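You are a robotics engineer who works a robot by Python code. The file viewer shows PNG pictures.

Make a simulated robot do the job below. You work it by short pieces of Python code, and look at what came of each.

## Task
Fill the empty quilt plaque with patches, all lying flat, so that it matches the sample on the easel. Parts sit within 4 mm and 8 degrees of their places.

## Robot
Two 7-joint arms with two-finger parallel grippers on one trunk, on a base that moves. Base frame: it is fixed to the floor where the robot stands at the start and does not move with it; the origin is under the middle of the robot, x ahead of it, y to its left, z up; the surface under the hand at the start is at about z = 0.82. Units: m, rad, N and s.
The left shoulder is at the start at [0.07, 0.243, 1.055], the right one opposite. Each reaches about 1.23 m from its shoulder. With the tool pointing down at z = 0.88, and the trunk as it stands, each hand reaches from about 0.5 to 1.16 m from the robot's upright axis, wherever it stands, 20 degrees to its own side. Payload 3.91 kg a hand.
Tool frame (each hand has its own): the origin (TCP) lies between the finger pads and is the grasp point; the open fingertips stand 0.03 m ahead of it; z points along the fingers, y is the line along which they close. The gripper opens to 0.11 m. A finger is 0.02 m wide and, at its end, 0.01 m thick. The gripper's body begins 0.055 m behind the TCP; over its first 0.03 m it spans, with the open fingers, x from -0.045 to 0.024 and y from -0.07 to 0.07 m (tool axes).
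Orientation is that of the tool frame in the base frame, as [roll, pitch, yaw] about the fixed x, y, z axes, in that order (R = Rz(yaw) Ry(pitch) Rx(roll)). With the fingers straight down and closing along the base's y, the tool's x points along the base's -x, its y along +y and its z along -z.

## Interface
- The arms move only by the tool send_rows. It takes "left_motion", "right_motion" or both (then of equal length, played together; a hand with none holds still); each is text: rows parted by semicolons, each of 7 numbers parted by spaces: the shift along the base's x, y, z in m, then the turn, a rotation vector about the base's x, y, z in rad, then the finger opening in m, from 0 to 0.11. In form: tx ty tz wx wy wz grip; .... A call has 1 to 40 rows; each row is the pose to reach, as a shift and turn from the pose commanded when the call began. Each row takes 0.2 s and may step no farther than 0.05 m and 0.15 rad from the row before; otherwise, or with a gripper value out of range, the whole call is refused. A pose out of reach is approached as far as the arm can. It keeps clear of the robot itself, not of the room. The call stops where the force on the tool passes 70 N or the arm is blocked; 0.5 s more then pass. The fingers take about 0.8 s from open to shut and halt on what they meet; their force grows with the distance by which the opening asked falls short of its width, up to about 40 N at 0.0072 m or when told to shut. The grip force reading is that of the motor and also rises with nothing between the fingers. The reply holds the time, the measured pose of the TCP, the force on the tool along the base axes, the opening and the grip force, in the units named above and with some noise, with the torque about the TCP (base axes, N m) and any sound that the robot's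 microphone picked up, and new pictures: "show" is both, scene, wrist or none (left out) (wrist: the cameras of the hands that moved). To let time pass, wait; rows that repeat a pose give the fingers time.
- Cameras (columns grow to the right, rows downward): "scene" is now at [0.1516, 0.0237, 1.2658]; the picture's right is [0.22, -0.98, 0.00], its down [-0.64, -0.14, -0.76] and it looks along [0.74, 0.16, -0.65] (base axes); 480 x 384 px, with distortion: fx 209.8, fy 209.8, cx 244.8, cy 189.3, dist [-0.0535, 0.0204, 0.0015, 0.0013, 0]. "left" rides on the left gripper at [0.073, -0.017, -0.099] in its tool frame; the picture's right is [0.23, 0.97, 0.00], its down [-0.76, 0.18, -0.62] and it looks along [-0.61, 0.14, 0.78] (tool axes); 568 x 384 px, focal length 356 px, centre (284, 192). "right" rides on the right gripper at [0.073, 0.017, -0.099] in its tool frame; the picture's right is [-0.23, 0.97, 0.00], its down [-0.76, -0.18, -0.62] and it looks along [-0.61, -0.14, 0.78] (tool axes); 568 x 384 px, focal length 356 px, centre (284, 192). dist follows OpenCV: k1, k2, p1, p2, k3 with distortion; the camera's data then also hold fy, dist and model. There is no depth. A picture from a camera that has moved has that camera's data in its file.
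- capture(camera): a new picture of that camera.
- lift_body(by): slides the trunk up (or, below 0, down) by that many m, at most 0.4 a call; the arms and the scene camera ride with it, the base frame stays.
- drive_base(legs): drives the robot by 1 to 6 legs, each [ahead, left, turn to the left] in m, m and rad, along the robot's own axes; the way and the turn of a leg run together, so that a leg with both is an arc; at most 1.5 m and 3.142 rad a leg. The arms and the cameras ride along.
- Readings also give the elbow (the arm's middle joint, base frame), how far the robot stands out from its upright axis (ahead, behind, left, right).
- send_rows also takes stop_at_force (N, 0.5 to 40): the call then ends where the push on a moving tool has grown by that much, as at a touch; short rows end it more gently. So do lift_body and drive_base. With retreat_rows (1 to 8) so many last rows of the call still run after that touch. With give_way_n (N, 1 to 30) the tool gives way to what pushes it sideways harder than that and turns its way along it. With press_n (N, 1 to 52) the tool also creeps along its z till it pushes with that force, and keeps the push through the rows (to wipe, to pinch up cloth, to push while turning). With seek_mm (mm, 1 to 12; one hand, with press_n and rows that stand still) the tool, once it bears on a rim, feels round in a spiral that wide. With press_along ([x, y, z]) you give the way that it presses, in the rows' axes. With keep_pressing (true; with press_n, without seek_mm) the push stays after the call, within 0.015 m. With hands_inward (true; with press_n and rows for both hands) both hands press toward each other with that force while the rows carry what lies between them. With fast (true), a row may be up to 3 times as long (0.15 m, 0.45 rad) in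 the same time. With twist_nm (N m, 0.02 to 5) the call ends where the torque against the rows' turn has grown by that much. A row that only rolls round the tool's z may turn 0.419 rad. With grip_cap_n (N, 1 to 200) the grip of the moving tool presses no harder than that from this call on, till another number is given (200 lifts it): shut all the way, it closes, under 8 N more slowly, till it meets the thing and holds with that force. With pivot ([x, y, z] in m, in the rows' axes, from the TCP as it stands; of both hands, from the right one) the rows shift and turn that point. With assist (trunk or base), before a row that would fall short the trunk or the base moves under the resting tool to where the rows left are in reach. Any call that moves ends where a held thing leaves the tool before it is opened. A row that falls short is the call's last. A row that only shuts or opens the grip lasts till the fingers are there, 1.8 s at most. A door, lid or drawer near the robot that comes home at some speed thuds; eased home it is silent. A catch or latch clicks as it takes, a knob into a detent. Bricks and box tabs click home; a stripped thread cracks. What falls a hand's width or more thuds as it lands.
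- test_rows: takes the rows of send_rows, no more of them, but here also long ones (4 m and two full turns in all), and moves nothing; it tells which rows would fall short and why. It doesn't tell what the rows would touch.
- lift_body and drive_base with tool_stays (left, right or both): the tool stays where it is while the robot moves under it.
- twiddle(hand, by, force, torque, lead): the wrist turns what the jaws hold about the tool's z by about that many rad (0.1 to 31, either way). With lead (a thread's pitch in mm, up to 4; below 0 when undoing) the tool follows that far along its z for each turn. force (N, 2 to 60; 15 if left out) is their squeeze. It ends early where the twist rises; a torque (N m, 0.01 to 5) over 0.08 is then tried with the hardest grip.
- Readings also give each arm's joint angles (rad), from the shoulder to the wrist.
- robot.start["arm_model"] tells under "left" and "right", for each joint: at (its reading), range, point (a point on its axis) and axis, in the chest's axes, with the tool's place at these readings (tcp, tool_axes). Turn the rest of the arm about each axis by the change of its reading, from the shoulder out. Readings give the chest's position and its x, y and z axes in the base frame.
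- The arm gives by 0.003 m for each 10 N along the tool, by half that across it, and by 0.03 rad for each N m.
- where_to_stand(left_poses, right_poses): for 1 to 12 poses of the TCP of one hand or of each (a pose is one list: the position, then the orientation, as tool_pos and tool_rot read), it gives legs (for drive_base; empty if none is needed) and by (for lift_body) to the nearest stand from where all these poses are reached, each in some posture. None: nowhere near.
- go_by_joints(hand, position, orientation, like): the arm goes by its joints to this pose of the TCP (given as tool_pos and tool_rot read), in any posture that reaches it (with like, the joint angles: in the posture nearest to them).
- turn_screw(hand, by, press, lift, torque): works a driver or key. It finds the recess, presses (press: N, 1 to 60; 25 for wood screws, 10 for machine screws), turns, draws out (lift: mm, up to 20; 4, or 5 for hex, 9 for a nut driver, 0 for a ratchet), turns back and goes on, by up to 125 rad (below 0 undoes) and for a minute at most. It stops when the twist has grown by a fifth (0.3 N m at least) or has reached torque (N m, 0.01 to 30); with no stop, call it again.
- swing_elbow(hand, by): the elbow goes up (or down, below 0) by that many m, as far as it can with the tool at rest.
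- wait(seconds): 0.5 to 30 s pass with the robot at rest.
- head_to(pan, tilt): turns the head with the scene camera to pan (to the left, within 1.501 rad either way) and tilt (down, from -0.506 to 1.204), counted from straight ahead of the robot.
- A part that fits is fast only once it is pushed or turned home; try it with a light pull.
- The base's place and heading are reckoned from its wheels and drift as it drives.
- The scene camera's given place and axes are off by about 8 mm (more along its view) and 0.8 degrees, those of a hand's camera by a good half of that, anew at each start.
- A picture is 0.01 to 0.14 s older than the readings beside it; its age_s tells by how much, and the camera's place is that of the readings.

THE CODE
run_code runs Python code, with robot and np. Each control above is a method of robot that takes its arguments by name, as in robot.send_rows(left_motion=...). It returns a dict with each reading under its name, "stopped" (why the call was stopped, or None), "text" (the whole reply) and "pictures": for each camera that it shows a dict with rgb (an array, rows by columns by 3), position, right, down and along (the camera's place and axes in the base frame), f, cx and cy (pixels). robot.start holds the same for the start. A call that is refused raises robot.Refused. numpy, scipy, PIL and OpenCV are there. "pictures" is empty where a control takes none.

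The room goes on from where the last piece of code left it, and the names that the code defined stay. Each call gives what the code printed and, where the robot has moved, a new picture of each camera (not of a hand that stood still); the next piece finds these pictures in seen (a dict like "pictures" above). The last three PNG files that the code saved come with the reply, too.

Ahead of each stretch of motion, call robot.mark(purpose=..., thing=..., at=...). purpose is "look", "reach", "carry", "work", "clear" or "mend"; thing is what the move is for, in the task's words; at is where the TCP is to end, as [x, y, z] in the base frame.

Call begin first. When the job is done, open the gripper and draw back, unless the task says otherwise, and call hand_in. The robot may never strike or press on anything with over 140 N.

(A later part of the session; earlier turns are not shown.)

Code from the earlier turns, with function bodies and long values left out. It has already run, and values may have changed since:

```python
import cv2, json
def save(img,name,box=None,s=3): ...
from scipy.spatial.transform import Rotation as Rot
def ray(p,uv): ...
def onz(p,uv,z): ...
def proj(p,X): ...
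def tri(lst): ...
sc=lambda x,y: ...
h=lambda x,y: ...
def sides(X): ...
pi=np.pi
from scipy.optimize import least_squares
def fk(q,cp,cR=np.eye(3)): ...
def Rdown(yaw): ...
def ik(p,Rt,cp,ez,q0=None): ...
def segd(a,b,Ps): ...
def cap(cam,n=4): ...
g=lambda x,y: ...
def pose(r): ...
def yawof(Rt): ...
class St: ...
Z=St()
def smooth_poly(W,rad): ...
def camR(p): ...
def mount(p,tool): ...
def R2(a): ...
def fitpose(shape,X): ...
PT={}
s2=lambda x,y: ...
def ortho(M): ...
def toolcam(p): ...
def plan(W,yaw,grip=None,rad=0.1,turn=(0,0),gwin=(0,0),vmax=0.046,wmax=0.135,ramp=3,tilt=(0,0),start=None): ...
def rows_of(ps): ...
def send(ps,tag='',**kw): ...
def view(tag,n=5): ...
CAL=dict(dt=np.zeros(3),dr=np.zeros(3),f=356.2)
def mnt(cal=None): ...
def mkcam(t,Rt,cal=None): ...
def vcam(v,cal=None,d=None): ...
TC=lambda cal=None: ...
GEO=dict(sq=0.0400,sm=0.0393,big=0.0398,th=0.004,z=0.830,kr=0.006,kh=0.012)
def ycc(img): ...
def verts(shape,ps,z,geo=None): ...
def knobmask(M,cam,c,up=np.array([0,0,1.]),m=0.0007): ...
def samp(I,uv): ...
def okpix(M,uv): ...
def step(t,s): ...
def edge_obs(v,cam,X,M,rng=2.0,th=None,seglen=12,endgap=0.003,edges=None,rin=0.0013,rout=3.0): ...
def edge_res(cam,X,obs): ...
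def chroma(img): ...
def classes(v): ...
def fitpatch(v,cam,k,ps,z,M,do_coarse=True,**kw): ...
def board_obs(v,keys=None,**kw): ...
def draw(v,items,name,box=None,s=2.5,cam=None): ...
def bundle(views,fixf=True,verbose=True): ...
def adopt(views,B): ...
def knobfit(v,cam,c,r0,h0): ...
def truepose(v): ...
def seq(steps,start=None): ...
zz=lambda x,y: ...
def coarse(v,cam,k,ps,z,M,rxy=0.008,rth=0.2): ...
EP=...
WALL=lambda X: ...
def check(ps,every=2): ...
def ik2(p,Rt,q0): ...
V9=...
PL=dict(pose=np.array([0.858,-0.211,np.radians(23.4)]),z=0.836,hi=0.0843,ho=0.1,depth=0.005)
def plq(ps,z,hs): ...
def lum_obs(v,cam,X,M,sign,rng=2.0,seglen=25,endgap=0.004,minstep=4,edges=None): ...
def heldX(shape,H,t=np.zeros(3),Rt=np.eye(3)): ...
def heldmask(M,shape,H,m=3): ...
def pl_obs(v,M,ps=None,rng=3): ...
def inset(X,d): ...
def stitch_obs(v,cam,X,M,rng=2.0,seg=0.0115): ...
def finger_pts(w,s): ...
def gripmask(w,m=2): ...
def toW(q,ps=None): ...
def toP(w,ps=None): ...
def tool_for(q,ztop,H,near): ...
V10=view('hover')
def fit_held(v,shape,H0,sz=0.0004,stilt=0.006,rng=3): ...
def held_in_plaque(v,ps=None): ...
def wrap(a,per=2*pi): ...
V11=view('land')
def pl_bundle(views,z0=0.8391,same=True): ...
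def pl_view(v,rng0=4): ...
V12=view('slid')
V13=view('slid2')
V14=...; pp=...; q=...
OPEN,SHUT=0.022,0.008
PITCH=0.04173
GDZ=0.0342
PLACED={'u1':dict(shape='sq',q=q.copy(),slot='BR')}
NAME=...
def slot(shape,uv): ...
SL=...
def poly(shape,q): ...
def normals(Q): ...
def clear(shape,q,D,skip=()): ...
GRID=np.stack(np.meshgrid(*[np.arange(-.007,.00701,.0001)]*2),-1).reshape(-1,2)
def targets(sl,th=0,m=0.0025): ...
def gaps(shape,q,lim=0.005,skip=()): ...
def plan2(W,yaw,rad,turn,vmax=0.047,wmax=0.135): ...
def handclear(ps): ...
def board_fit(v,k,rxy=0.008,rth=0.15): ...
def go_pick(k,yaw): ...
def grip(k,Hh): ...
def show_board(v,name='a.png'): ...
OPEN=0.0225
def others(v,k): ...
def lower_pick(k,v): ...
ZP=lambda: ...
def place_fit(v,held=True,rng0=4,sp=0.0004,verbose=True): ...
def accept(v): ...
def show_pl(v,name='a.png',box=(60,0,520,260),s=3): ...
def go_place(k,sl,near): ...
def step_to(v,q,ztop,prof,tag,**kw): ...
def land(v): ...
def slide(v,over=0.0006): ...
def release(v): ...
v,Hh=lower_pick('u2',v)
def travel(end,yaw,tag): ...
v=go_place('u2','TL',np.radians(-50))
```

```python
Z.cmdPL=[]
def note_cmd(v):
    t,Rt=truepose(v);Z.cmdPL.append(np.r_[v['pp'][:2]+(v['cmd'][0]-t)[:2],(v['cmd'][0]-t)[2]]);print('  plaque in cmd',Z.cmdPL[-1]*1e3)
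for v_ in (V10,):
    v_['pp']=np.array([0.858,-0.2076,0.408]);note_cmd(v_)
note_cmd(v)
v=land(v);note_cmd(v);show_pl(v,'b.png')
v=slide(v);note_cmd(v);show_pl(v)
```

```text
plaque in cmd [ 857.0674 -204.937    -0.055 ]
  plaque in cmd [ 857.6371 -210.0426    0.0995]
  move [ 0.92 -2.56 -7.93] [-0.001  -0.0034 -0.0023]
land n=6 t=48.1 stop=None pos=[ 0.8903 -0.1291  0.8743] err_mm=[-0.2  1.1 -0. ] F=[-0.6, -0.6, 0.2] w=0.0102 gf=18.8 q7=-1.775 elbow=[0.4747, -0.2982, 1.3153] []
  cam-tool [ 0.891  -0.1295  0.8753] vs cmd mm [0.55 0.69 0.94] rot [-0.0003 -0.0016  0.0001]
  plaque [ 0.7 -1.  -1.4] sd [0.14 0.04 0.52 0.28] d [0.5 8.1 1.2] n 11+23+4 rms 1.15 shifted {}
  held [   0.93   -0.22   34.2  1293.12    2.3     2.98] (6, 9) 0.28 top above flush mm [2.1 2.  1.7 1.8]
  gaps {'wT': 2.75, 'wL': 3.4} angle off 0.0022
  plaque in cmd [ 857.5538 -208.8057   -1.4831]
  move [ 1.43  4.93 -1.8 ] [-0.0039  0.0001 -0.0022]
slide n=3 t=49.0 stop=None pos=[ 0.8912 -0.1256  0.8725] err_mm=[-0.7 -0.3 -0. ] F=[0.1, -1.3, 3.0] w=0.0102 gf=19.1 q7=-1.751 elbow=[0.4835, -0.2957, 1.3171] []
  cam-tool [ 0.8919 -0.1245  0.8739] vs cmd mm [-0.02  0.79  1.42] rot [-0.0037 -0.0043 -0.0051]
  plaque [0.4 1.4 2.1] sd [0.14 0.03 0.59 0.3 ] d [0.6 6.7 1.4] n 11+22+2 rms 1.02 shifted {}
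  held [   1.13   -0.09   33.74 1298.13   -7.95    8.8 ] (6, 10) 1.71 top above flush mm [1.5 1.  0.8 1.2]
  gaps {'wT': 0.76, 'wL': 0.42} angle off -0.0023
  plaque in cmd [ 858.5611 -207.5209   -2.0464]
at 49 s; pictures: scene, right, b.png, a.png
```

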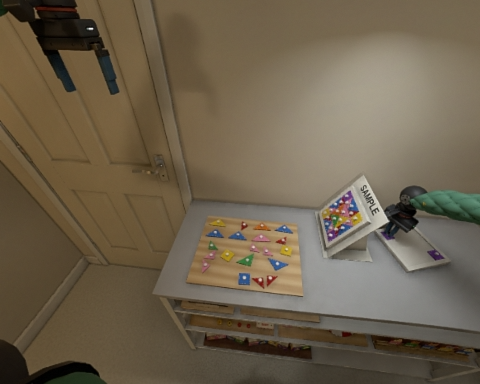

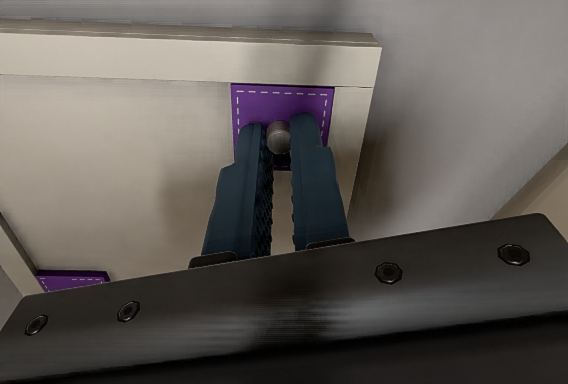

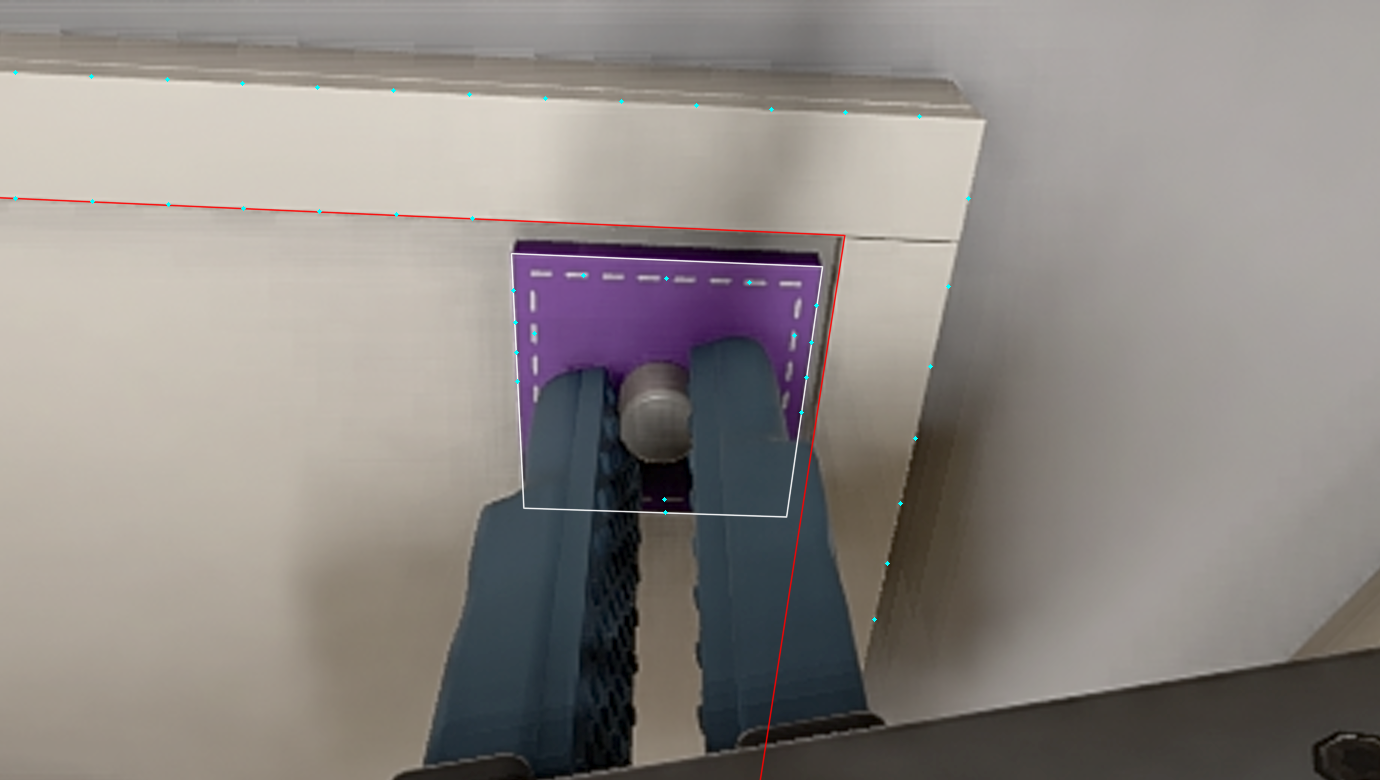

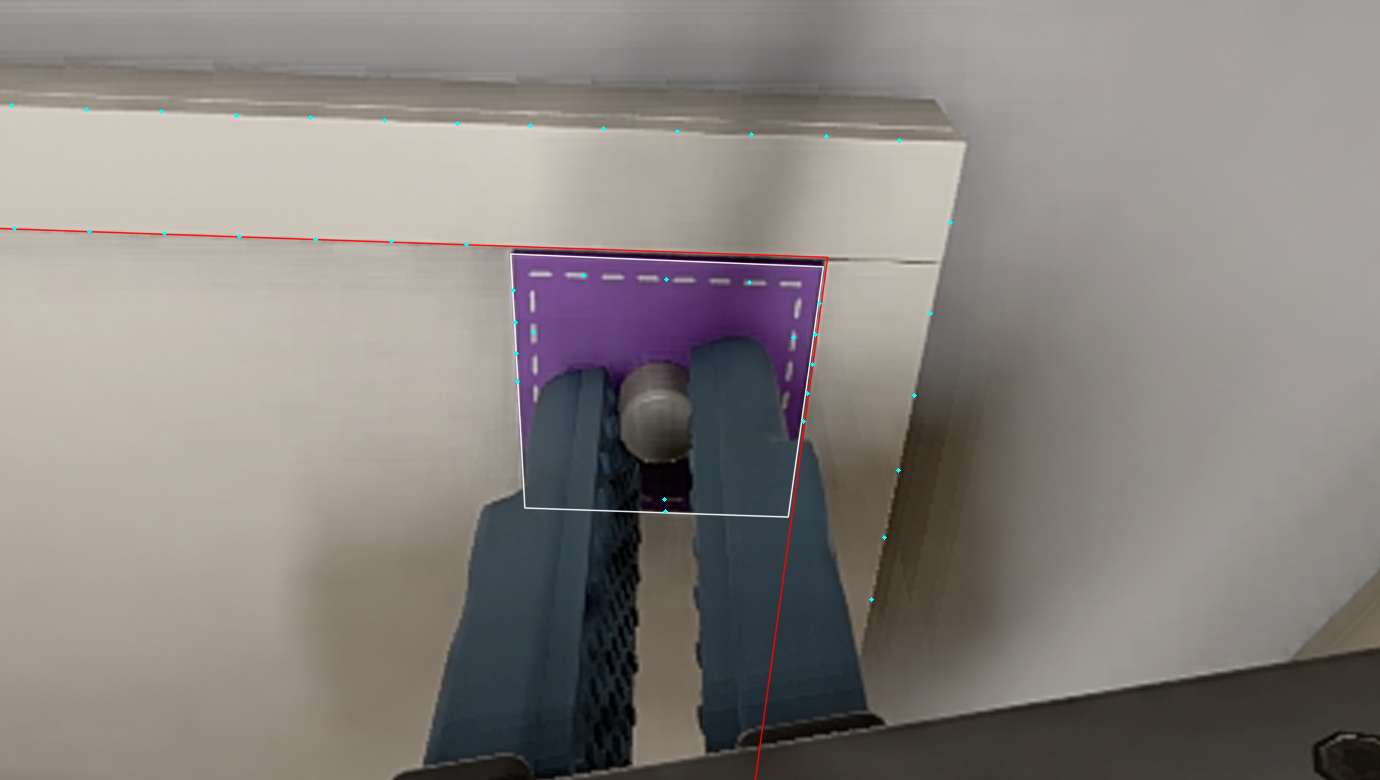

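```python
def fit_held(v,shape,H0,sz=0.0004,stilt=0.006,rng=3,edges=True):
    cam=TC();M=gripmask(v['w'],2);H=H0.copy();up=np.diag([-1.,1,-1])
    c2=dict(cam,**{k:up@cam[k] for k in('position','right','down','along')})
    for rg in(rng,1.5):
        X=heldX(shape,H)@up;so=stitch_obs(v,c2,inset(X,GEO['ins']),M,rg)
        def fn(x,eo=()):
            X=heldX(shape,x)@up
            return np.r_[edge_res(c2,inset(X,GEO['ins']),so)/.07,edge_res(c2,X,list(eo))/.25,(x-H0)/([.002,.002,sz,.05,stilt,stilt] if edges else [.0003,.0003,.0002,.015,.003,.003])]
        eo=[o for o in edge_obs(v,c2,X,M,rg) if o[4]<0.3] if edges else []
        s=least_squares(fn,H,args=(eo,),loss='soft_l1',f_scale=1.5,x_scale=[1e-3,1e-3,1e-3,.03,.03,.03]);H=s.x
    v['H']=H;v['ho']=so+eo;v['hshape']=shape
    return H,np.sqrt(np.diag(np.linalg.inv(s.jac.T@s.jac))),len(so),len(eo),s.fun.std()
_fh=fit_held
def fit_held(v,shape,H0,**kw):
    if v['tag'].split()[0] in('land','slide','low','push'):kw['edges']=False
    return _fh(v,shape,H0,**kw)
place_fit(v);print(gaps('sq',v['hq']))
v=release(v);show_pl(v,box=(0,0,568,310),s=2.5)
for v_ in Z.views[-4:]:
    cam=vcam(v_);print(v_['tag'])
    for nm,ob,hs in(('in',v_['po'][0],PL['hi']),('out',v_['po'][1],PL['ho'])):
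        e=edge_res(cam,plq(v_['pp'],PL['z'],hs),ob);i=np.array([o[0] for o in ob])
        for j in sorted(set(i)):print('  ',nm,j,e[i==j].round(2))
    for k,ob in v_['so'].items():print('  ',k,[o[0] for o in ob],edge_res(cam,inset(verts('sq',toW(v_['Q'][k],v_['pp']),ZP()),GEO['ins']),ob).round(2))
```

```text
plaque [0.4 1.4 2.1] sd [0.14 0.03 0.59 0.3 ] d [0.6 6.7 1.4] n 11+22+2 rms 1.02 shifted {}
  held [   0.94   -0.23   34.13 1293.78    1.67    5.36] (6, 0) 0.36 top above flush mm [0.8 0.7 0.7 0.8]
{'wT': 0.76, 'wL': 0.55}
open n=1 t=49.9 stop=None pos=[ 0.891  -0.124   0.8734] err_mm=[-0.9  1.3  0.9] F=[1.0, 0.1, -0.6] w=0.0222 gf=0.1 q7=-1.749 elbow=[0.48, -0.2967, 1.3171] []
  cam-tool [ 0.8922 -0.1241  0.8716] vs cmd mm [ 0.28  1.22 -0.9 ] rot [-0.0035 -0.0041 -0.0048]
  plaque [-0.3 -1.   0.1] sd [0.09 0.03 0.44 0.2 ] d [1.2 3.1 0.3] n 11+20+7 rms 0.82 shifted {}
  placed u2 off nominal mm [0.49 0.72] deg -0.57 {'wT': 0.42, 'wL': 0.2}
hover TL
   in 0 [0.22 0.23 0.16 0.24 0.26 0.18 0.18 0.28 0.24]
   in 1 [ 0.19  0.06 -0.01]
   out 0 [-0.03  0.05  0.19 -0.21  0.01 -0.08 -0.1  -0.13 -0.23 -0.16 -0.12 -0.23 -0.19 -0.12 -0.25]
   out 1 [ 0.16 -0.08]
   out 3 [ 0.2   0.19  0.22 -0.01 -0.13 -0.11]
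   u1 [0, 0, 0, 1, 3] [ 0.05 -0.19  0.08 -0.07 -0.08]
land TL
   in 0 [0.15 0.17 0.23 0.13 0.19 0.18 0.15 0.16 0.16]
   in 1 [0.28 0.05]
   out 0 [ 0.04 -0.01 -0.15  0.05 -0.01 -0.03 -0.05 -0.14 -0.14 -0.08 -0.12 -0.18 -0.2  -0.15 -0.12]
   out 1 [-0.06]
   out 3 [ 0.06  0.16  0.21  0.12 -0.06 -0.16 -0.09]
   u1 [0, 0, 0, 1] [ 0.05 -0.29  0.09 -0.  ]
slide TL
   in 0 [0.11 0.16 0.15 0.12 0.15 0.21 0.18 0.2  0.22]
   in 1 [0.31 0.04]
   out 0 [-0.08  0.13 -0.12  0.04  0.02 -0.05 -0.03 -0.18 -0.06 -0.24 -0.07 -0.26 -0.07 -0.23 -0.13]
   out 1 [-0.1]
   out 3 [ 0.14  0.21  0.15 -0.01 -0.17 -0.12]
   u1 [0, 1] [-0.01 -0.  ]
opened TL
   in 0 [0.03 0.2  0.16 0.18 0.13 0.21 0.17 0.2  0.16]
   in 1 [ 0.12 -0.01]
   out 0 [ 0.03  0.04  0.05 -0.07  0.06 -0.08 -0.08 -0.07 -0.07 -0.16 -0.18 -0.21 -0.14 -0.21 -0.16]
   out 1 [0.02]
   out 3 [ 0.16 -0.   -0.03 -0.03]
   u1 [0] [0.01]
   u2 [0, 0, 0, 1, 2, 2] [ 0.03  0.02 -0.01 -0.   -0.04  0.12]
at 50 s; pictures: scene, right, a.png
```

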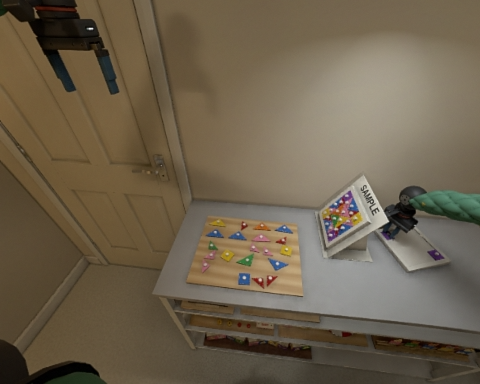

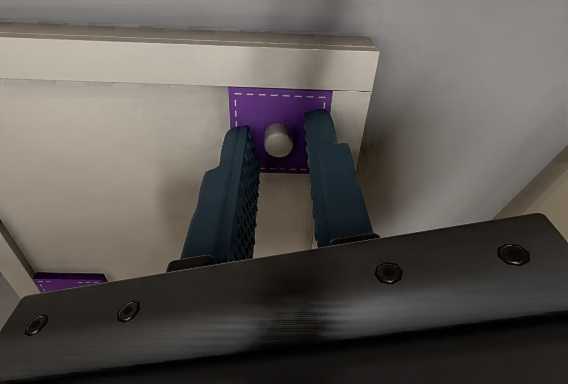

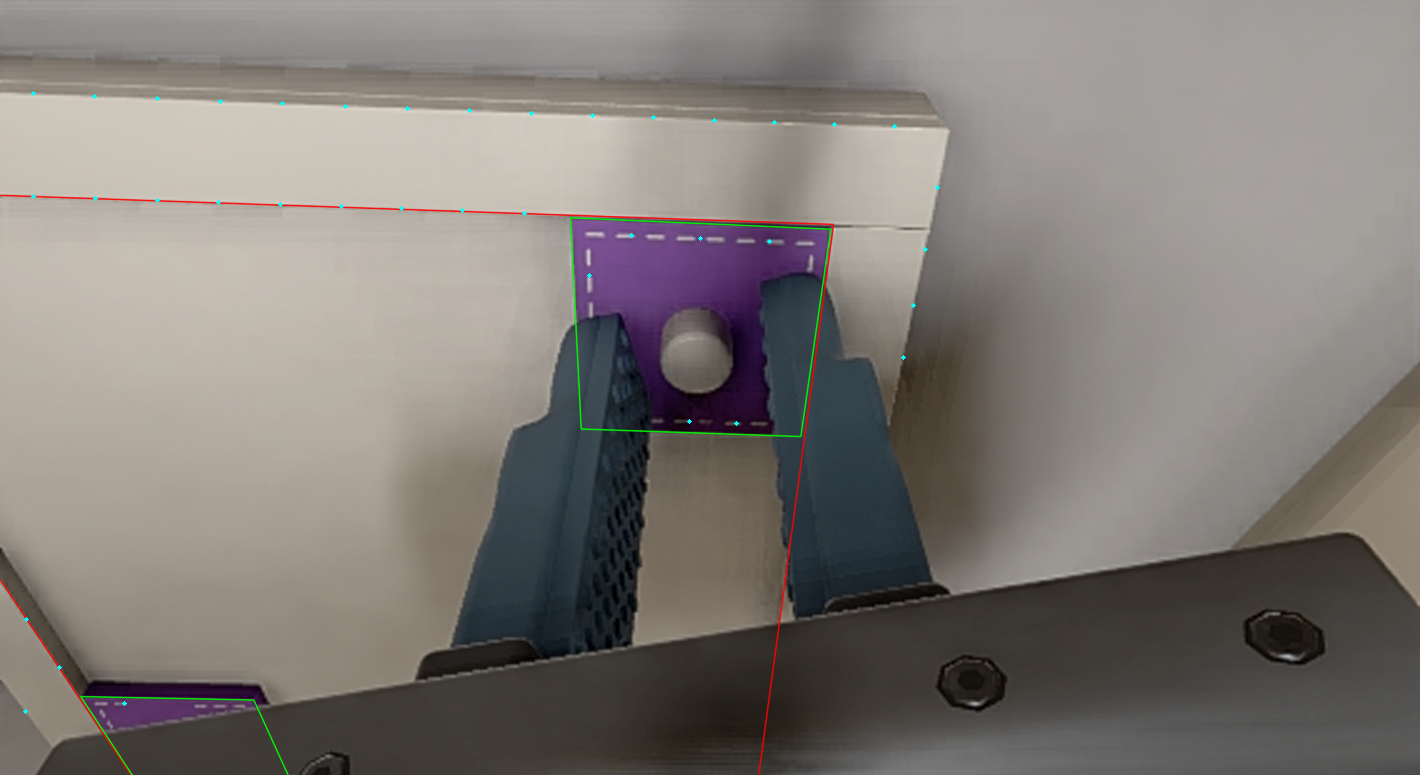

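```python
PV=[V9,V10,V11,V12,V13,V14]+Z.views[-4:];CONT={id(x) for x in (V11,V12,V14,Z.views[-2])}
def pl_bundle2(views):
    nv=len(views)
    def fn(x):
        hi,ho=x[:2];dr=x[2:5];o=[dr/0.002]
        for v,y in zip(views,x[5:].reshape(nv,6)):
            cal=dict(CAL,dr=CAL['dr']+dr);d=np.r_[0,0,y[3:6],0];cam=vcam(v,cal,d)
            o+=[edge_res(cam,plq(y,PL['z'],hi),v['po'][0])/.15,edge_res(cam,plq(y,PL['z'],ho),v['po'][1])/.15,y[3:]/[1e-3,.003,.003],(y[:3]-[0.858,-0.2076,0.408])/[.0012,.0012,.004]]
            if id(v) in CONT:
                t,Rt=toolcam(v);o.append([((t+Rt@v['H'][:3])[2]+y[3]-ZP())/2e-4])
        return np.concatenate(o)
    s=least_squares(fn,np.r_[PL['hi'],PL['ho'],0,0,0,np.tile(np.r_[PL['pose'],0,0,0],nv)],loss='soft_l1',f_scale=1.5,x_scale=1e-3)
    sd=np.sqrt(np.diag(np.linalg.pinv(s.jac.T@s.jac)));print(s.x[:5]*1e3,sd[:5]*1e3,s.fun.std());print(s.x[5:].reshape(nv,6)*1e3);return s.x
x=pl_bundle2(PV)
```

```text
[ 84.776  100.1957   2.604   -0.677   -0.629 ] [0.1416 0.1603 1.1209 1.0092 1.0332] 0.819456809865934
[[ 857.1203 -207.6645  407.6606    1.8383   -2.9317   -1.0505]
 [ 858.4289 -205.9444  409.0479   -0.9359    0.1792    1.0225]
 [ 858.1216 -207.5     408.4002   -0.1662    0.6905   -0.5749]
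 [ 857.5256 -206.0927  408.1183    0.3521    0.6503    0.2649]
 [ 857.3756 -206.644   407.1003   -1.1393   -0.9827   -0.3491]
 [ 857.1835 -207.0342  408.9301   -0.3545    0.2338   -0.9799]
 [ 857.1727 -207.4436  406.9356    0.7899    1.1354    1.0069]
 [ 857.7528 -208.4763  405.8895    0.8195    4.7747    1.6049]
 [ 857.9219 -207.1094  408.9414    0.3457    1.0303    4.6651]
 [ 857.986  -208.0251  408.0483    1.6413    1.4679    0.7038]]
at 50 s; pictures: none, as the robot has not moved
```

```python
for k,pc in PLACED.items():pc['q'][:2]+=np.sign(pc['q'][:2])*(0.08465-PL['hi'])
PL.update(hi=0.08465,ho=0.10007,pose=np.array([0.8577,-0.2072,0.408]))
PT['y2']['pose'][:2]+=[0.003,-0.001]
import inspect
def others(v,k):
    cam=vcam(v);M=gripmask(v['w'],3)
    for j in PT:
        if j==k or PT[j].get('gone'):continue
        X=verts(PT[j]['shape'],PT[j]['pose'],GEO['z'])
        if ((X-cam['position'])@cam['along']).min()<0.04 or okpix(M,proj(cam,X)).sum()<3:continue
        f=fitpatch(v,cam,j,PT[j]['pose'],GEO['z'],M,rxy=0.008,rth=0.08)
        if f and f['rms']<0.4 and len(f['obs'])>=9 and len({o[0] for o in f['obs']})>=3:
            print('   seen',j,np.round((f['pose']-PT[j]['pose'])*[1e3,1e3,57.3],1),round(f['rms'],2));PT[j]['pose']=(PT[j]['pose']+f['pose'])/2
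def place_fit(v,held=True,rng0=4,sp=0.0004,verbose=True):
    M=gripmask(v['w'],2);v['d']=np.zeros(6);shape=PT[Z.k]['shape']
    if held:
        a=fit_held(v,shape,Z.H);M=heldmask(M,shape,a[0],2)
    x=np.r_[PL['pose'],0,0,0];Q={k:p['q'].copy() for k,p in PLACED.items()}
    for it,rg in enumerate((rng0+4,rng0,2.5,1.5)):
        cam=vcam(v,d=np.r_[0,0,x[3:6],0]);ps=x[:3];Mk=M.astype(np.uint8);Mp=np.zeros_like(Mk)
        for k,pc in PLACED.items():
            w=toW(Q[k],ps);knobmask(Mk,cam,np.r_[w[:2],ZP()]);X=verts(pc['shape'],w,ZP())
            if ((X-cam['position'])@cam['along']).min()>0.03:cv2.fillConvexPoly(Mp,np.round(proj(cam,inset(X,-0.002))).astype(np.int32),1)
        Mk=Mk>0
        pi_=lum_obs(v,cam,plq(ps,PL['z'],PL['hi']),Mk|(Mp>0),-1,rg);po_=lum_obs(v,cam,plq(ps,PL['z'],PL['ho']),Mk,1,rg)
        so={k:stitch_obs(v,cam,inset(verts(pc['shape'],toW(Q[k],ps),ZP()),GEO['ins']),Mk,min(rg,3)+(it==3)*.3) for k,pc in PLACED.items()} if it else {}
        ks=[k for k in so if so[k]]
        def fn(y):
            cam=vcam(v,d=np.r_[0,0,y[3:6],0])
            o=[edge_res(cam,plq(y,PL['z'],PL['hi']),pi_)/.2,edge_res(cam,plq(y,PL['z'],PL['ho']),po_)/.2,y[3:6]/[9e-4,.003,.003],(y[:3]-PL['pose'])/[.002,.002,.006]]
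            for j,k in enumerate(ks):
                qk=y[6+3*j:9+3*j];o+=[edge_res(cam,inset(verts(PLACED[k]['shape'],toW(qk,y[:3]),ZP()),GEO['ins']),so[k])/.09,(qk-PLACED[k]['q'])/[sp,sp,sp*25]]
            return np.concatenate(o)
        s=least_squares(fn,np.r_[x,np.concatenate([Q[k] for k in ks]+[[]])],loss='soft_l1',f_scale=1.2,x_scale=np.r_[1e-3,1e-3,.01,1e-3,.003,.003,[1e-3,1e-3,.03]*len(ks)],max_nfev=30);x=s.x[:6]
        Q={k:p['q'].copy() for k,p in PLACED.items()}
        for j,k in enumerate(ks):Q[k]=s.x[6+3*j:9+3*j]
    v['d']=np.r_[0,0,x[3:6],0];v['pp']=x[:3].copy();v['po']=(pi_,po_);v['so']=so;v['Q']=Q;v['M']=M
    sd=np.sqrt(np.diag(np.linalg.pinv(s.jac.T@s.jac)))
    mv={k:np.round((Q[k]-PLACED[k]['q'])*[1e3,1e3,57.3],1).tolist() for k in ks if np.abs((Q[k]-PLACED[k]['q'])*[1,1,.03]).max()>0.0003}
    if verbose:print(f"  plaque {np.round((x[:3]-PL['pose'])*1e3,1)} sd {np.round(sd[:4]*1e3,2)} d {np.round(x[3:]*1e3,1)} n {len(pi_)}+{len(po_)}+{sum(map(len,so.values()))} rms {s.fun.std():.2f} shifted {mv}")
    v['rms']=s.fun.std();v['sd_']=sd[:4]
    if held:
        v['hq'],v['hz'],v['hX']=held_in_plaque(v,x[:3])
        if verbose:print('  held',np.round(a[0]*1e3,2),a[2:4],round(a[4],2),'top above flush mm',np.round((v['hX'][:,2]-ZP())*1e3,1))
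    return v
def accept(v):
    assert v['rms']<1.6 and v['sd_'][:2].max()<0.0007,'poor fit'
    if v.get('acc'):return
    v['acc']=True;PL['pose']=0.65*PL['pose']+0.35*v['pp']
    for k,q_ in v['Q'].items():
        wgt=1 if len(v['so'].get(k,[]))>=4 else .4;PLACED[k]['q']=wgt*q_+(1-wgt)*PLACED[k]['q']
    if 'H' in v:Z.H=v['H']
def travel(end,yaw,tag):
    up=Z.cp.copy();up[2]=0.925;ab=end.copy();ab[2]=0.925;back=end[1]>0;cands=[];xb=end[0] if back else up[0]
    need=min(0.042,handclear([(up,Z.cR,0,0),(ab,Rdown(yaw),0,0)])-0.006)
    for xv in np.arange(0.66,0.53,-0.02):
        for y2 in(-0.04,-0.09,-0.14,-0.19,-0.24):
            for y1 in([None,0.16] if xb>0.64 else [None]):
                vi=[np.array([xv,y2,0.935])]+([np.array([xv-0.01,y1,0.935])] if y1 else [])
                if not back:vi=vi[::-1]
                W=[up]+vi+[ab,end];cands.append((smooth_poly([Z.cp]+W,[0.03]+[0.2]*len(vi)+[0.028])[1][-1],W,len(vi)))
    cands.sort(key=lambda c:c[0])
    for L_,W,nv in cands:
        ps=plan2(W,yaw,[0.03]+[0.2]*nv+[0.028],(0.035,0.025))
        if handclear(ps)>need:break
    c=check(ps);tr=robot.test_rows(right_motion=rows_of(ps))['text']
    assert c[:,:6].min()>0.025 and c[:,6:].min()>0.05 and tr.startswith('every') and len(ps)<=40,(tr,W)
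    print('  via',[w[:2] for w in W[1:-2]],round(L_,2))
    r=send(ps,tag);assert r['stopped'] is None;return r
def go_place(k,sl,near):
    shape=PT[k]['shape'];th=0
    if shape=='sq':th=np.round((near+Z.H[3]-PL['pose'][2])/(pi/2))*pi/2
    Z.sl,Z.th=sl,th;hm,ld=targets(sl,th)
    tp,yw=tool_for(ld,ZP()+0.009,Z.H,near);print('  home',hm*[1e3,1e3,57.3],gaps(shape,hm),'land',gaps(shape,ld),'yaw',np.degrees(yw).round(1))
    robot.mark(purpose="carry",thing=NAME[k[0]]+" patch",at=(tp-[0,0,.009]).tolist())
    r=travel(tp-Z.offP,yw,'carry '+k);assert r['right_width']>0.009
    v=view('hover '+sl);place_fit(v)
    e=np.r_[R2(PL['pose'][2])@(v['hq']-ld)[:2],v['hz']-ZP()-0.009]+Z.offP;Z.errs.append((sl,e,wrap(v['hq'][2]-ld[2])));Z.offP=0.7*Z.offP+0.3*e
    print('  gaps',gaps(shape,v['hq']),'angle off',round(wrap(v['hq'][2]-hm[2]),4),'arm offset',np.round(e*1e3,1));return v
Z.errs=[];Z.offP=np.array([0.0003,0.0003,0.0007])
def fetch(k,yaw):
    v=go_pick(k,np.radians(yaw));v,Hh=lower_pick(k,v);v=grip(k,Hh);show_board(v,'b.png');return v
v=fetch('y2',-66)
v=go_place('y2','TR',np.radians(-35));show_pl(v)
```

```text
clear fore,upper,wrist,body,cam,wall,q4,q7 [0.083 0.186 0.068 0.035 0.038 0.138 0.304 1.226] end elbow [ 0.594 -0.152  1.232]
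  via [array([ 0.62, -0.19]), array([0.61, 0.16])] 0.8
to y2 n=22 t=54.6 stop=None pos=[0.7279 0.3046 0.8858] err_mm=[-0.1  0.9  1.1] F=[-0.3, -0.2, -0.5] w=0.0222 gf=0.0 q7=-0.595 elbow=[0.6, -0.1412, 1.2816] []
  cam-tool [0.7297 0.3055 0.8853] vs cmd mm [1.74 1.8  0.54] rot [-0.0049 -0.0019 -0.0016]
  y2: moved [ 2.   0.4 -0. ] dz -0.58 n=9+20 rms 0.66 in tool [ 0.93  1.41 53.52]
   seen r2 [6.4 1.6 0.3] 0.22
   seen B4 [ 0.2  0.6 -0. ] 0.14
down n=4 t=55.9 stop=None pos=[0.7279 0.3052 0.864 ] err_mm=[-1.1  0.4 -1.4] F=[-1.3, -0.8, 0.0] w=0.0222 gf=0.0 q7=-0.597 elbow=[0.6025, -0.1368, 1.2693] []
  cam-tool [0.7294 0.3073 0.8651] vs cmd mm [ 0.41  2.46 -0.35] rot [-0.0048 -0.0015 -0.0015]
  y2: moved [-0.3  0.5  0.1] dz -0.18 n=5+17 rms 0.69 in tool [-0.42  0.88 33.71]
close n=1 t=56.4 stop=None pos=[0.7284 0.3049 0.8639] err_mm=[-0.6  0.1 -1.5] F=[-1.5, 1.2, 0.6] w=0.0106 gf=18.6 q7=-0.6 elbow=[0.6025, -0.1368, 1.2693] []
  cam-tool [0.7309 0.3065 0.8645] vs cmd mm [ 1.93  1.66 -0.94] rot [-0.0049 -0.0021 -0.0006]
  held [   -0.86    -0.25    33.2  -2120.62    -1.04     0.31] [0.1  0.03 0.18 3.08 4.73 4.3 ] (6, 4) 0.5
  home [  63.895   -63.895  -180.0133] {'wT': 0.09, 'wR': 0.09} land {'wT': 2.49, 'wR': 2.49} yaw -35.1
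  clear fore,upper,wrist,body,cam,wall,q4,q7 [0.079 0.181 0.07  0.05  0.062 0.127 0.261 0.669] end elbow [ 0.466 -0.295  1.23 ]
  via [array([0.59, 0.16]), array([ 0.6 , -0.09])] 0.86
carry y2 n=23 t=61.5 stop=None pos=[ 0.937  -0.2367  0.8788] err_mm=[-0.7  2.2 -2.4] F=[-0.2, -0.3, 0.9] w=0.0106 gf=18.2 q7=-2.327 elbow=[0.4884, -0.2888, 1.3118] []
  cam-tool [ 0.9377 -0.2362  0.8784] vs cmd mm [ 0.06  2.61 -2.81] rot [ 0.0015 -0.0016 -0.0033]
  plaque [-0.2  0.3 -1. ] sd [0.23 0.25 1.16 0.35] d [-0.   0.8  1.4] n 12+18+1 rms 0.31 shifted {'u1': [-0.0, -0.5, -0.2]}
  held [   -0.87    -0.3     33.31 -2121.35     1.7     -0.59] (6, 4) 1.31 top above flush mm [5.4 5.4 5.4 5.4]
  gaps {'wT': 1.58, 'wR': 4.36} angle off -0.003 arm offset [ 0.3  2.4 -2.9]
at 61 s; pictures: scene, right, b.png, a.png
```

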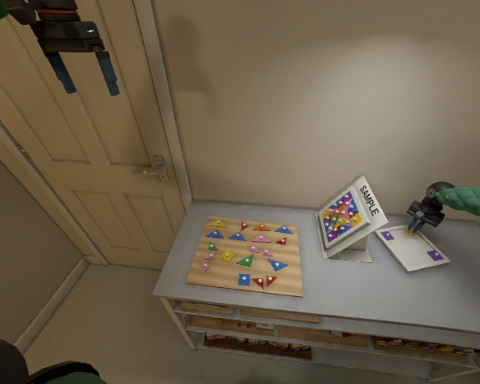

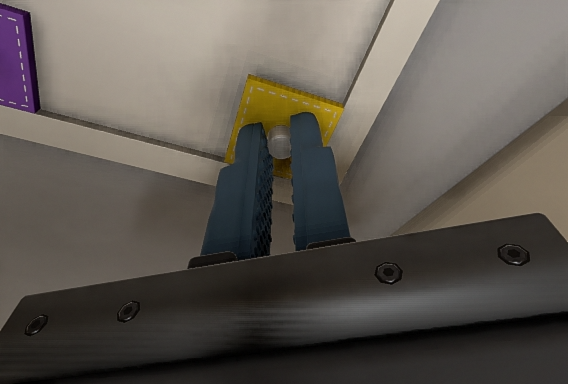

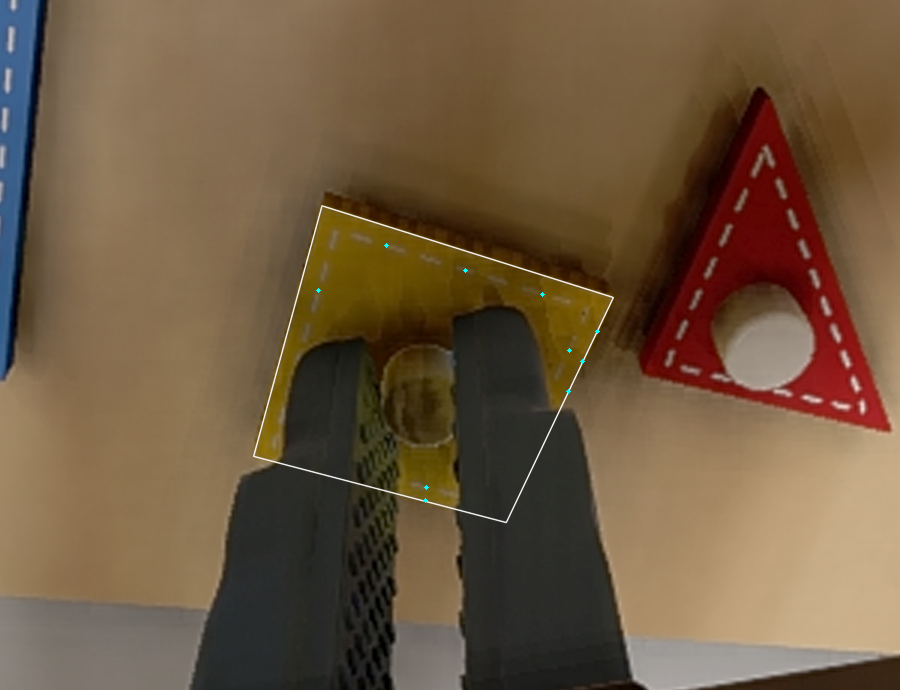

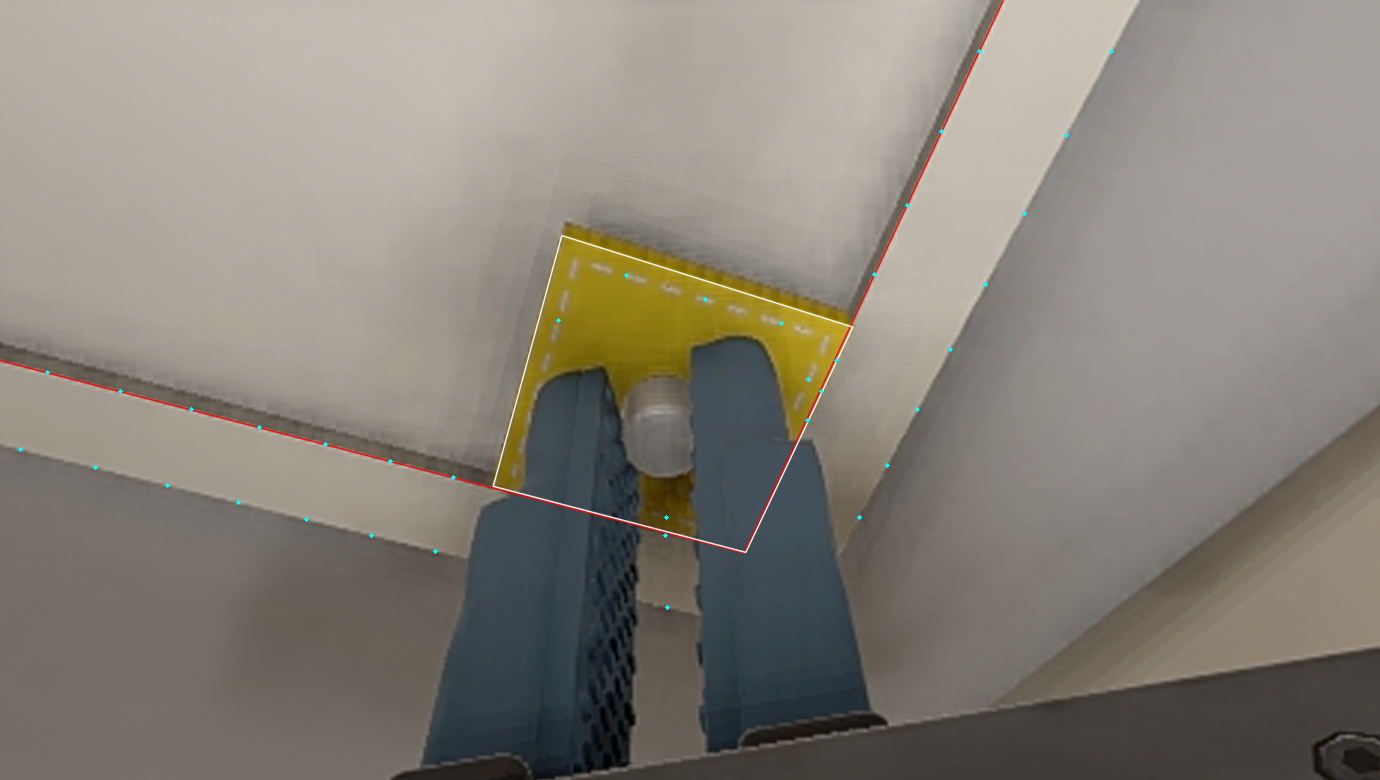

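```python
v=land(v);show_pl(v,'b.png',box=(0,0,568,310),s=2.5)
v=slide(v,0.0009);show_pl(v)
```

```text
move [-0.02 -2.1  -5.08] [-0.0003 -0.0002  0.003 ]
land n=6 t=63.4 stop=None pos=[ 0.9362 -0.2396  0.8748] err_mm=[-1.5  1.3 -1.3] F=[-0.7, -0.9, 0.6] w=0.0106 gf=18.5 q7=-2.334 elbow=[0.4879, -0.2858, 1.3094] []
  cam-tool [ 0.9368 -0.2391  0.8749] vs cmd mm [-0.82  1.83 -1.23] rot [-0.0001 -0.0032 -0.006 ]
  plaque [-1.4  0.1  0.4] sd [0.22 0.25 1.14 0.33] d [-0.2  1.7  2.8] n 13+18+1 rms 0.31 shifted {}
  held [   -0.84    -0.28    33.24 -2121.11     0.54     0.25] (6, 0) 0.25 top above flush mm [1.7 1.7 1.8 1.7]
  gaps {'wT': 2.42, 'wR': 1.57} angle off -0.0035
  move [ 3.66 -0.79 -1.64] [-0.0005 -0.      0.0035]
slide n=3 t=64.5 stop=None pos=[ 0.9404 -0.2413  0.8745] err_mm=[-0.9  0.4  0. ] F=[-1.0, -0.6, -0.7] w=0.0106 gf=18.4 q7=-2.344 elbow=[0.4912, -0.2839, 1.3094] []
  cam-tool [ 0.9415 -0.2401  0.874 ] vs cmd mm [ 0.14  1.63 -0.52] rot [-0.0054 -0.0022 -0.0022]
  plaque [ 0.3 -0.1 -0.8] sd [0.22 0.23 1.12 0.33] d [-0.2  0.1  2.3] n 12+18+0 rms 0.20 shifted {}
  held [   -0.83    -0.29    33.25 -2121.92    -0.08     0.98] (6, 0) 0.2 top above flush mm [0.9 0.8 0.6 0.7]
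  gaps {'wT': -0.36, 'wR': -0.72} angle off 0.0041
at 64 s; pictures: scene, right, b.png, a.png
```

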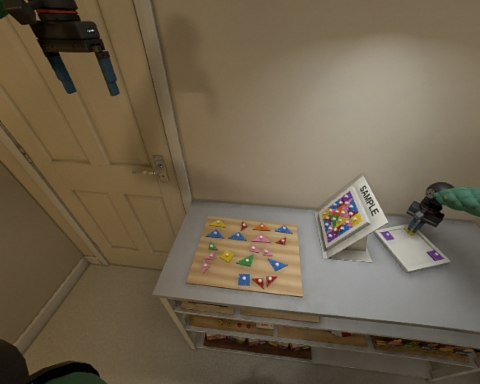

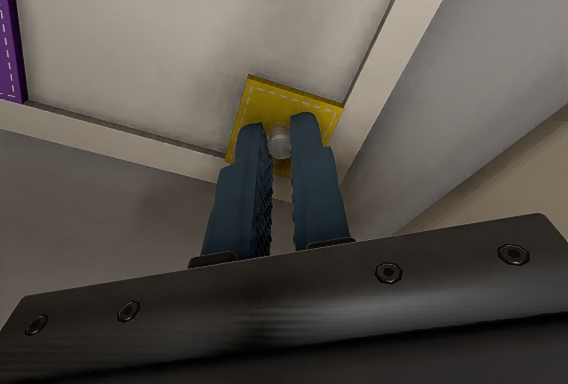

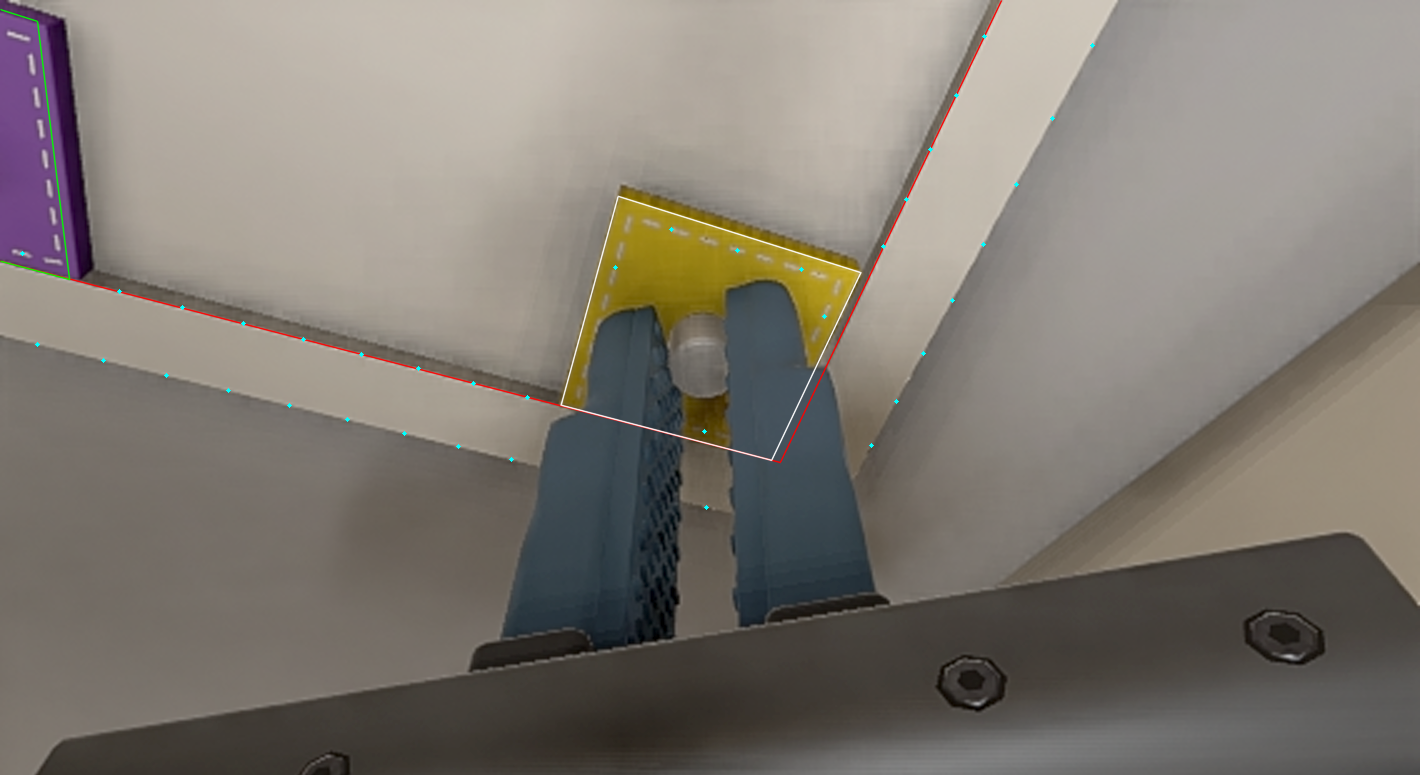

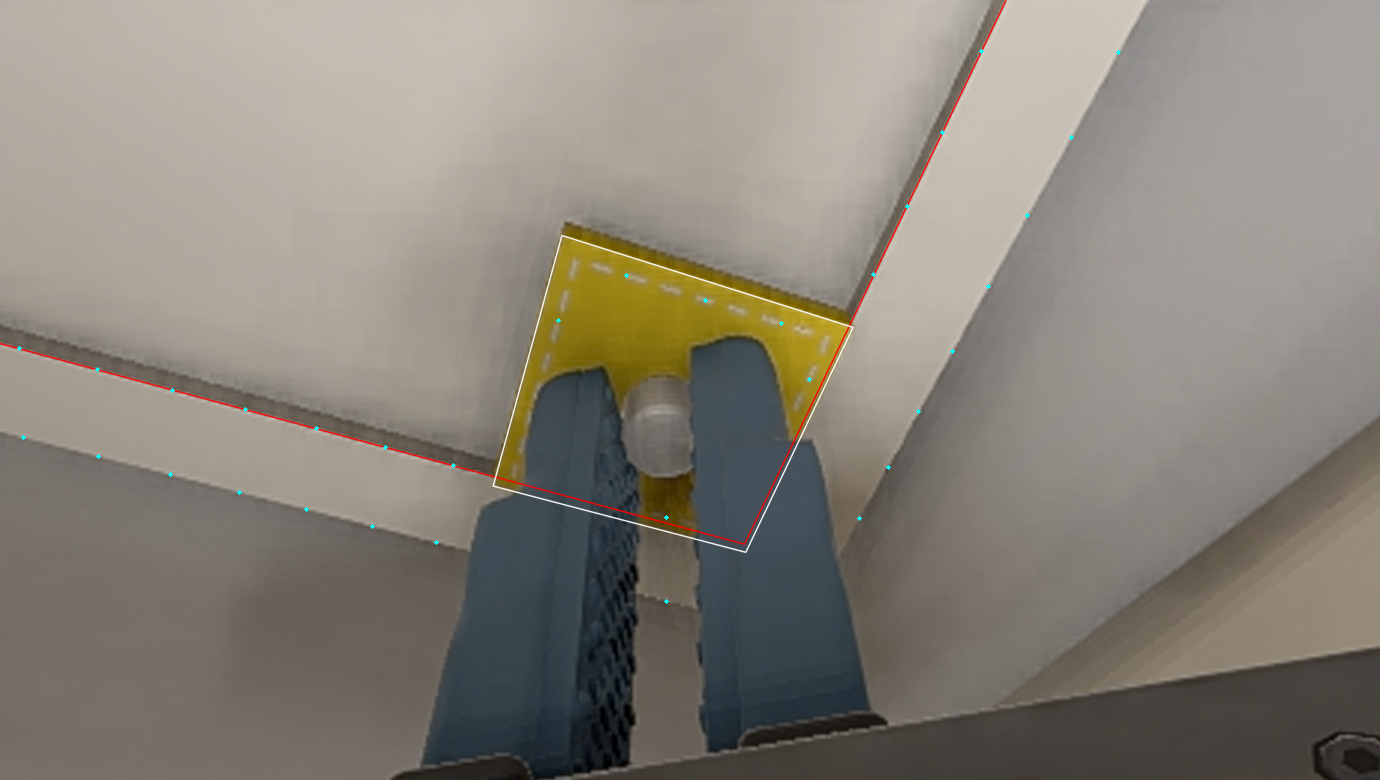

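```python
def place_fit(v,held=True,rng0=5,sp=0.0004,verbose=True,contact=False):
    M=gripmask(v['w'],2);v['d']=np.zeros(6);shape=PT[Z.k]['shape']
    if held:
        a=fit_held(v,shape,Z.H);M=heldmask(M,shape,a[0],2);t,Rt=toolcam(v);hz0=(t+Rt@a[0][:3])[2]
    x=np.r_[PL['pose'],0,0,0];Q={k:p['q'].copy() for k,p in PLACED.items()}
    if contact:x[3]=ZP()-hz0
    for it,rg in enumerate((rng0+3,rng0,3,1.5)):
        cam=vcam(v,d=np.r_[0,0,x[3:6],0]);ps=x[:3];Mk=M.astype(np.uint8);Mp=np.zeros_like(Mk)
        for k,pc in PLACED.items():
            w=toW(Q[k],ps);knobmask(Mk,cam,np.r_[w[:2],ZP()]);X=verts(pc['shape'],w,ZP())
            if ((X-cam['position'])@cam['along']).min()>0.03:cv2.fillConvexPoly(Mp,np.round(proj(cam,inset(X,-0.002))).astype(np.int32),1)
        Mk=Mk>0
        pi_=lum_obs(v,cam,plq(ps,PL['z'],PL['hi']),Mk|(Mp>0),-1,rg);po_=lum_obs(v,cam,plq(ps,PL['z'],PL['ho']),Mk,1,rg)
        so={k:stitch_obs(v,cam,inset(verts(pc['shape'],toW(Q[k],ps),ZP()),GEO['ins']),Mk,rg+(it==3)*.3) for k,pc in PLACED.items()} if it else {}
        ks=[k for k in so if so[k]]
        def fn(y):
            cam=vcam(v,d=np.r_[0,0,y[3:6],0])
            o=[edge_res(cam,plq(y,PL['z'],PL['hi']),pi_)/.2,edge_res(cam,plq(y,PL['z'],PL['ho']),po_)/.2,y[3:6]/[1.2e-3,.003,.003],(y[:3]-PL['pose'])/[.002,.002,.006]]
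            if contact:o.append(np.full(4,(hz0+y[3]-ZP())/4e-4))
            for j,k in enumerate(ks):
                qk=y[6+3*j:9+3*j];o+=[edge_res(cam,inset(verts(PLACED[k]['shape'],toW(qk,y[:3]),ZP()),GEO['ins']),so[k])/.09,(qk-PLACED[k]['q'])/[sp,sp,sp*25]]
            return np.concatenate(o)
        s=least_squares(fn,np.r_[x,np.concatenate([Q[k] for k in ks]+[[]])],loss='soft_l1',f_scale=1.2,x_scale=np.r_[1e-3,1e-3,.01,1e-3,.003,.003,[1e-3,1e-3,.03]*len(ks)],max_nfev=30);x=s.x[:6]
        Q={k:p['q'].copy() for k,p in PLACED.items()}
        for j,k in enumerate(ks):Q[k]=s.x[6+3*j:9+3*j]
    v['d']=np.r_[0,0,x[3:6],0];v['pp']=x[:3].copy();v['po']=(pi_,po_);v['so']=so;v['Q']=Q;v['M']=M
    sd=np.sqrt(np.diag(np.linalg.pinv(s.jac.T@s.jac)))
    mv={k:np.round((Q[k]-PLACED[k]['q'])*[1e3,1e3,57.3],1).tolist() for k in ks if np.abs((Q[k]-PLACED[k]['q'])*[1,1,.03]).max()>0.0003}
    if verbose:print(f"  plaque {np.round((x[:3]-PL['pose'])*1e3,1)} sd {np.round(sd[:4]*1e3,2)} d {np.round(x[3:]*1e3,1)} n {len(pi_)}+{len(po_)}+{sum(map(len,so.values()))} rms {s.fun.std():.2f} shifted {mv}")
    v['rms']=s.fun.std();v['sd_']=sd[:4]
    if held:
        v['hq'],v['hz'],v['hX']=held_in_plaque(v,x[:3])
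        if verbose:print('  held',np.round(a[0]*1e3,2),a[2:4],round(a[4],2),'top above flush mm',np.round((v['hX'][:,2]-ZP())*1e3,1))
    return v
for v_ in Z.views[-3:]:place_fit(v_);print(gaps('sq',v_['hq']))
def touch_send(ps,tag,F=2.5):
    z0=Z.cp[2];t0=(toolcam(Z.views[-1])[0][2]+Z.views[-1]['tool'][0][2])/2
    r=send(ps,tag,stop_at_force=F);v2=view(tag+' '+Z.sl)
    if r['stopped']:Z.cp=np.r_[Z.cp[:2],max(Z.cp[2],z0+(toolcam(v2)[0][2]+v2['tool'][0][2])/2-t0)]
    return r,v2
r,v=touch_send(seq([((0,0,-b*1e-3),np.zeros(3),Z.grip) for b in(1.2,2.2,3.2,4.2)]),'low')
place_fit(v);place_fit(v,contact=True);print(gaps('sq',v['hq']));show_pl(v,box=(0,0,568,310),s=2.5)
```

```text
plaque [ 0.5 -0.1 -0.3] sd [0.23 0.26 1.16 0.36] d [0.4 0.7 2.2] n 11+18+4 rms 0.46 shifted {'u1': [0.9, -0.3, 0.5]}
  held [   -0.86    -0.3     33.3  -2121.71     2.52    -0.27] (6, 4) 1.29 top above flush mm [5.8 5.7 5.7 5.8]
{'wT': 1.71, 'wR': 4.61}
  plaque [-0.7 -0.1  0.7] sd [0.22 0.25 1.13 0.33] d [0.1 1.7 3.7] n 13+18+4 rms 0.48 shifted {'u1': [0.9, -0.3, 0.4]}
  held [   -0.82    -0.27    33.22 -2120.99    -0.09     0.76] (6, 0) 0.14 top above flush mm [2.  2.  2.1 2.1]
{'wT': 2.55, 'wR': 1.81}
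  plaque [ 0.5 -0.3 -0.4] sd [0.22 0.23 1.11 0.33] d [0.1 0.1 3. ] n 12+18+2 rms 0.41 shifted {'u1': [0.8, -0.0, 0.4]}
  held [   -0.83    -0.29    33.25 -2121.92    -0.08     0.98] (6, 0) 0.2 top above flush mm [1.3 1.1 0.9 1.1]
{'wT': -0.22, 'wR': -0.47}
low n=4 t=65.8 stop=stopped in row 4 (right hand): the force on the tool changed by as much as was asked; the commanded pose now lies on the row's line, as far along as the tool got pos=[ 0.9406 -0.2413  0.8728] err_mm=[-0.7  0.4  2.5] F=[-1.5, 0.4, 0.0] w=0.0105 gf=17.3 q7=-2.346 elbow=[0.4899, -0.286, 1.3038] []
  cam-tool [ 0.9406 -0.2395  0.8728] vs cmd mm [-0.73  2.29  2.47] rot [-0.0069 -0.0003 -0.0019]
  plaque [-0.3  0.1 -0.2] sd [0.22 0.24 1.12 0.32] d [-0.6  1.3  1.8] n 12+18+2 rms 0.40 shifted {'u1': [0.7, -0.0, 0.4]}
  held [   -0.83    -0.25    33.18 -2124.15    -0.42     0.83] (6, 0) 0.24 top above flush mm [-0.5 -0.7 -0.9 -0.7]
  plaque [ 0.  -0.1 -0.2] sd [0.14 0.21 1.18 0.18] d [-0.1  2.3  2.2] n 12+18+2 rms 0.47 shifted {}
  held [   -0.83    -0.25    33.18 -2124.15    -0.42     0.83] (6, 0) 0.24 top above flush mm [-0.1 -0.2 -0.4 -0.2]
{'wT': 0.09, 'wR': 0.2}
at 66 s; pictures: scene, a.png
```

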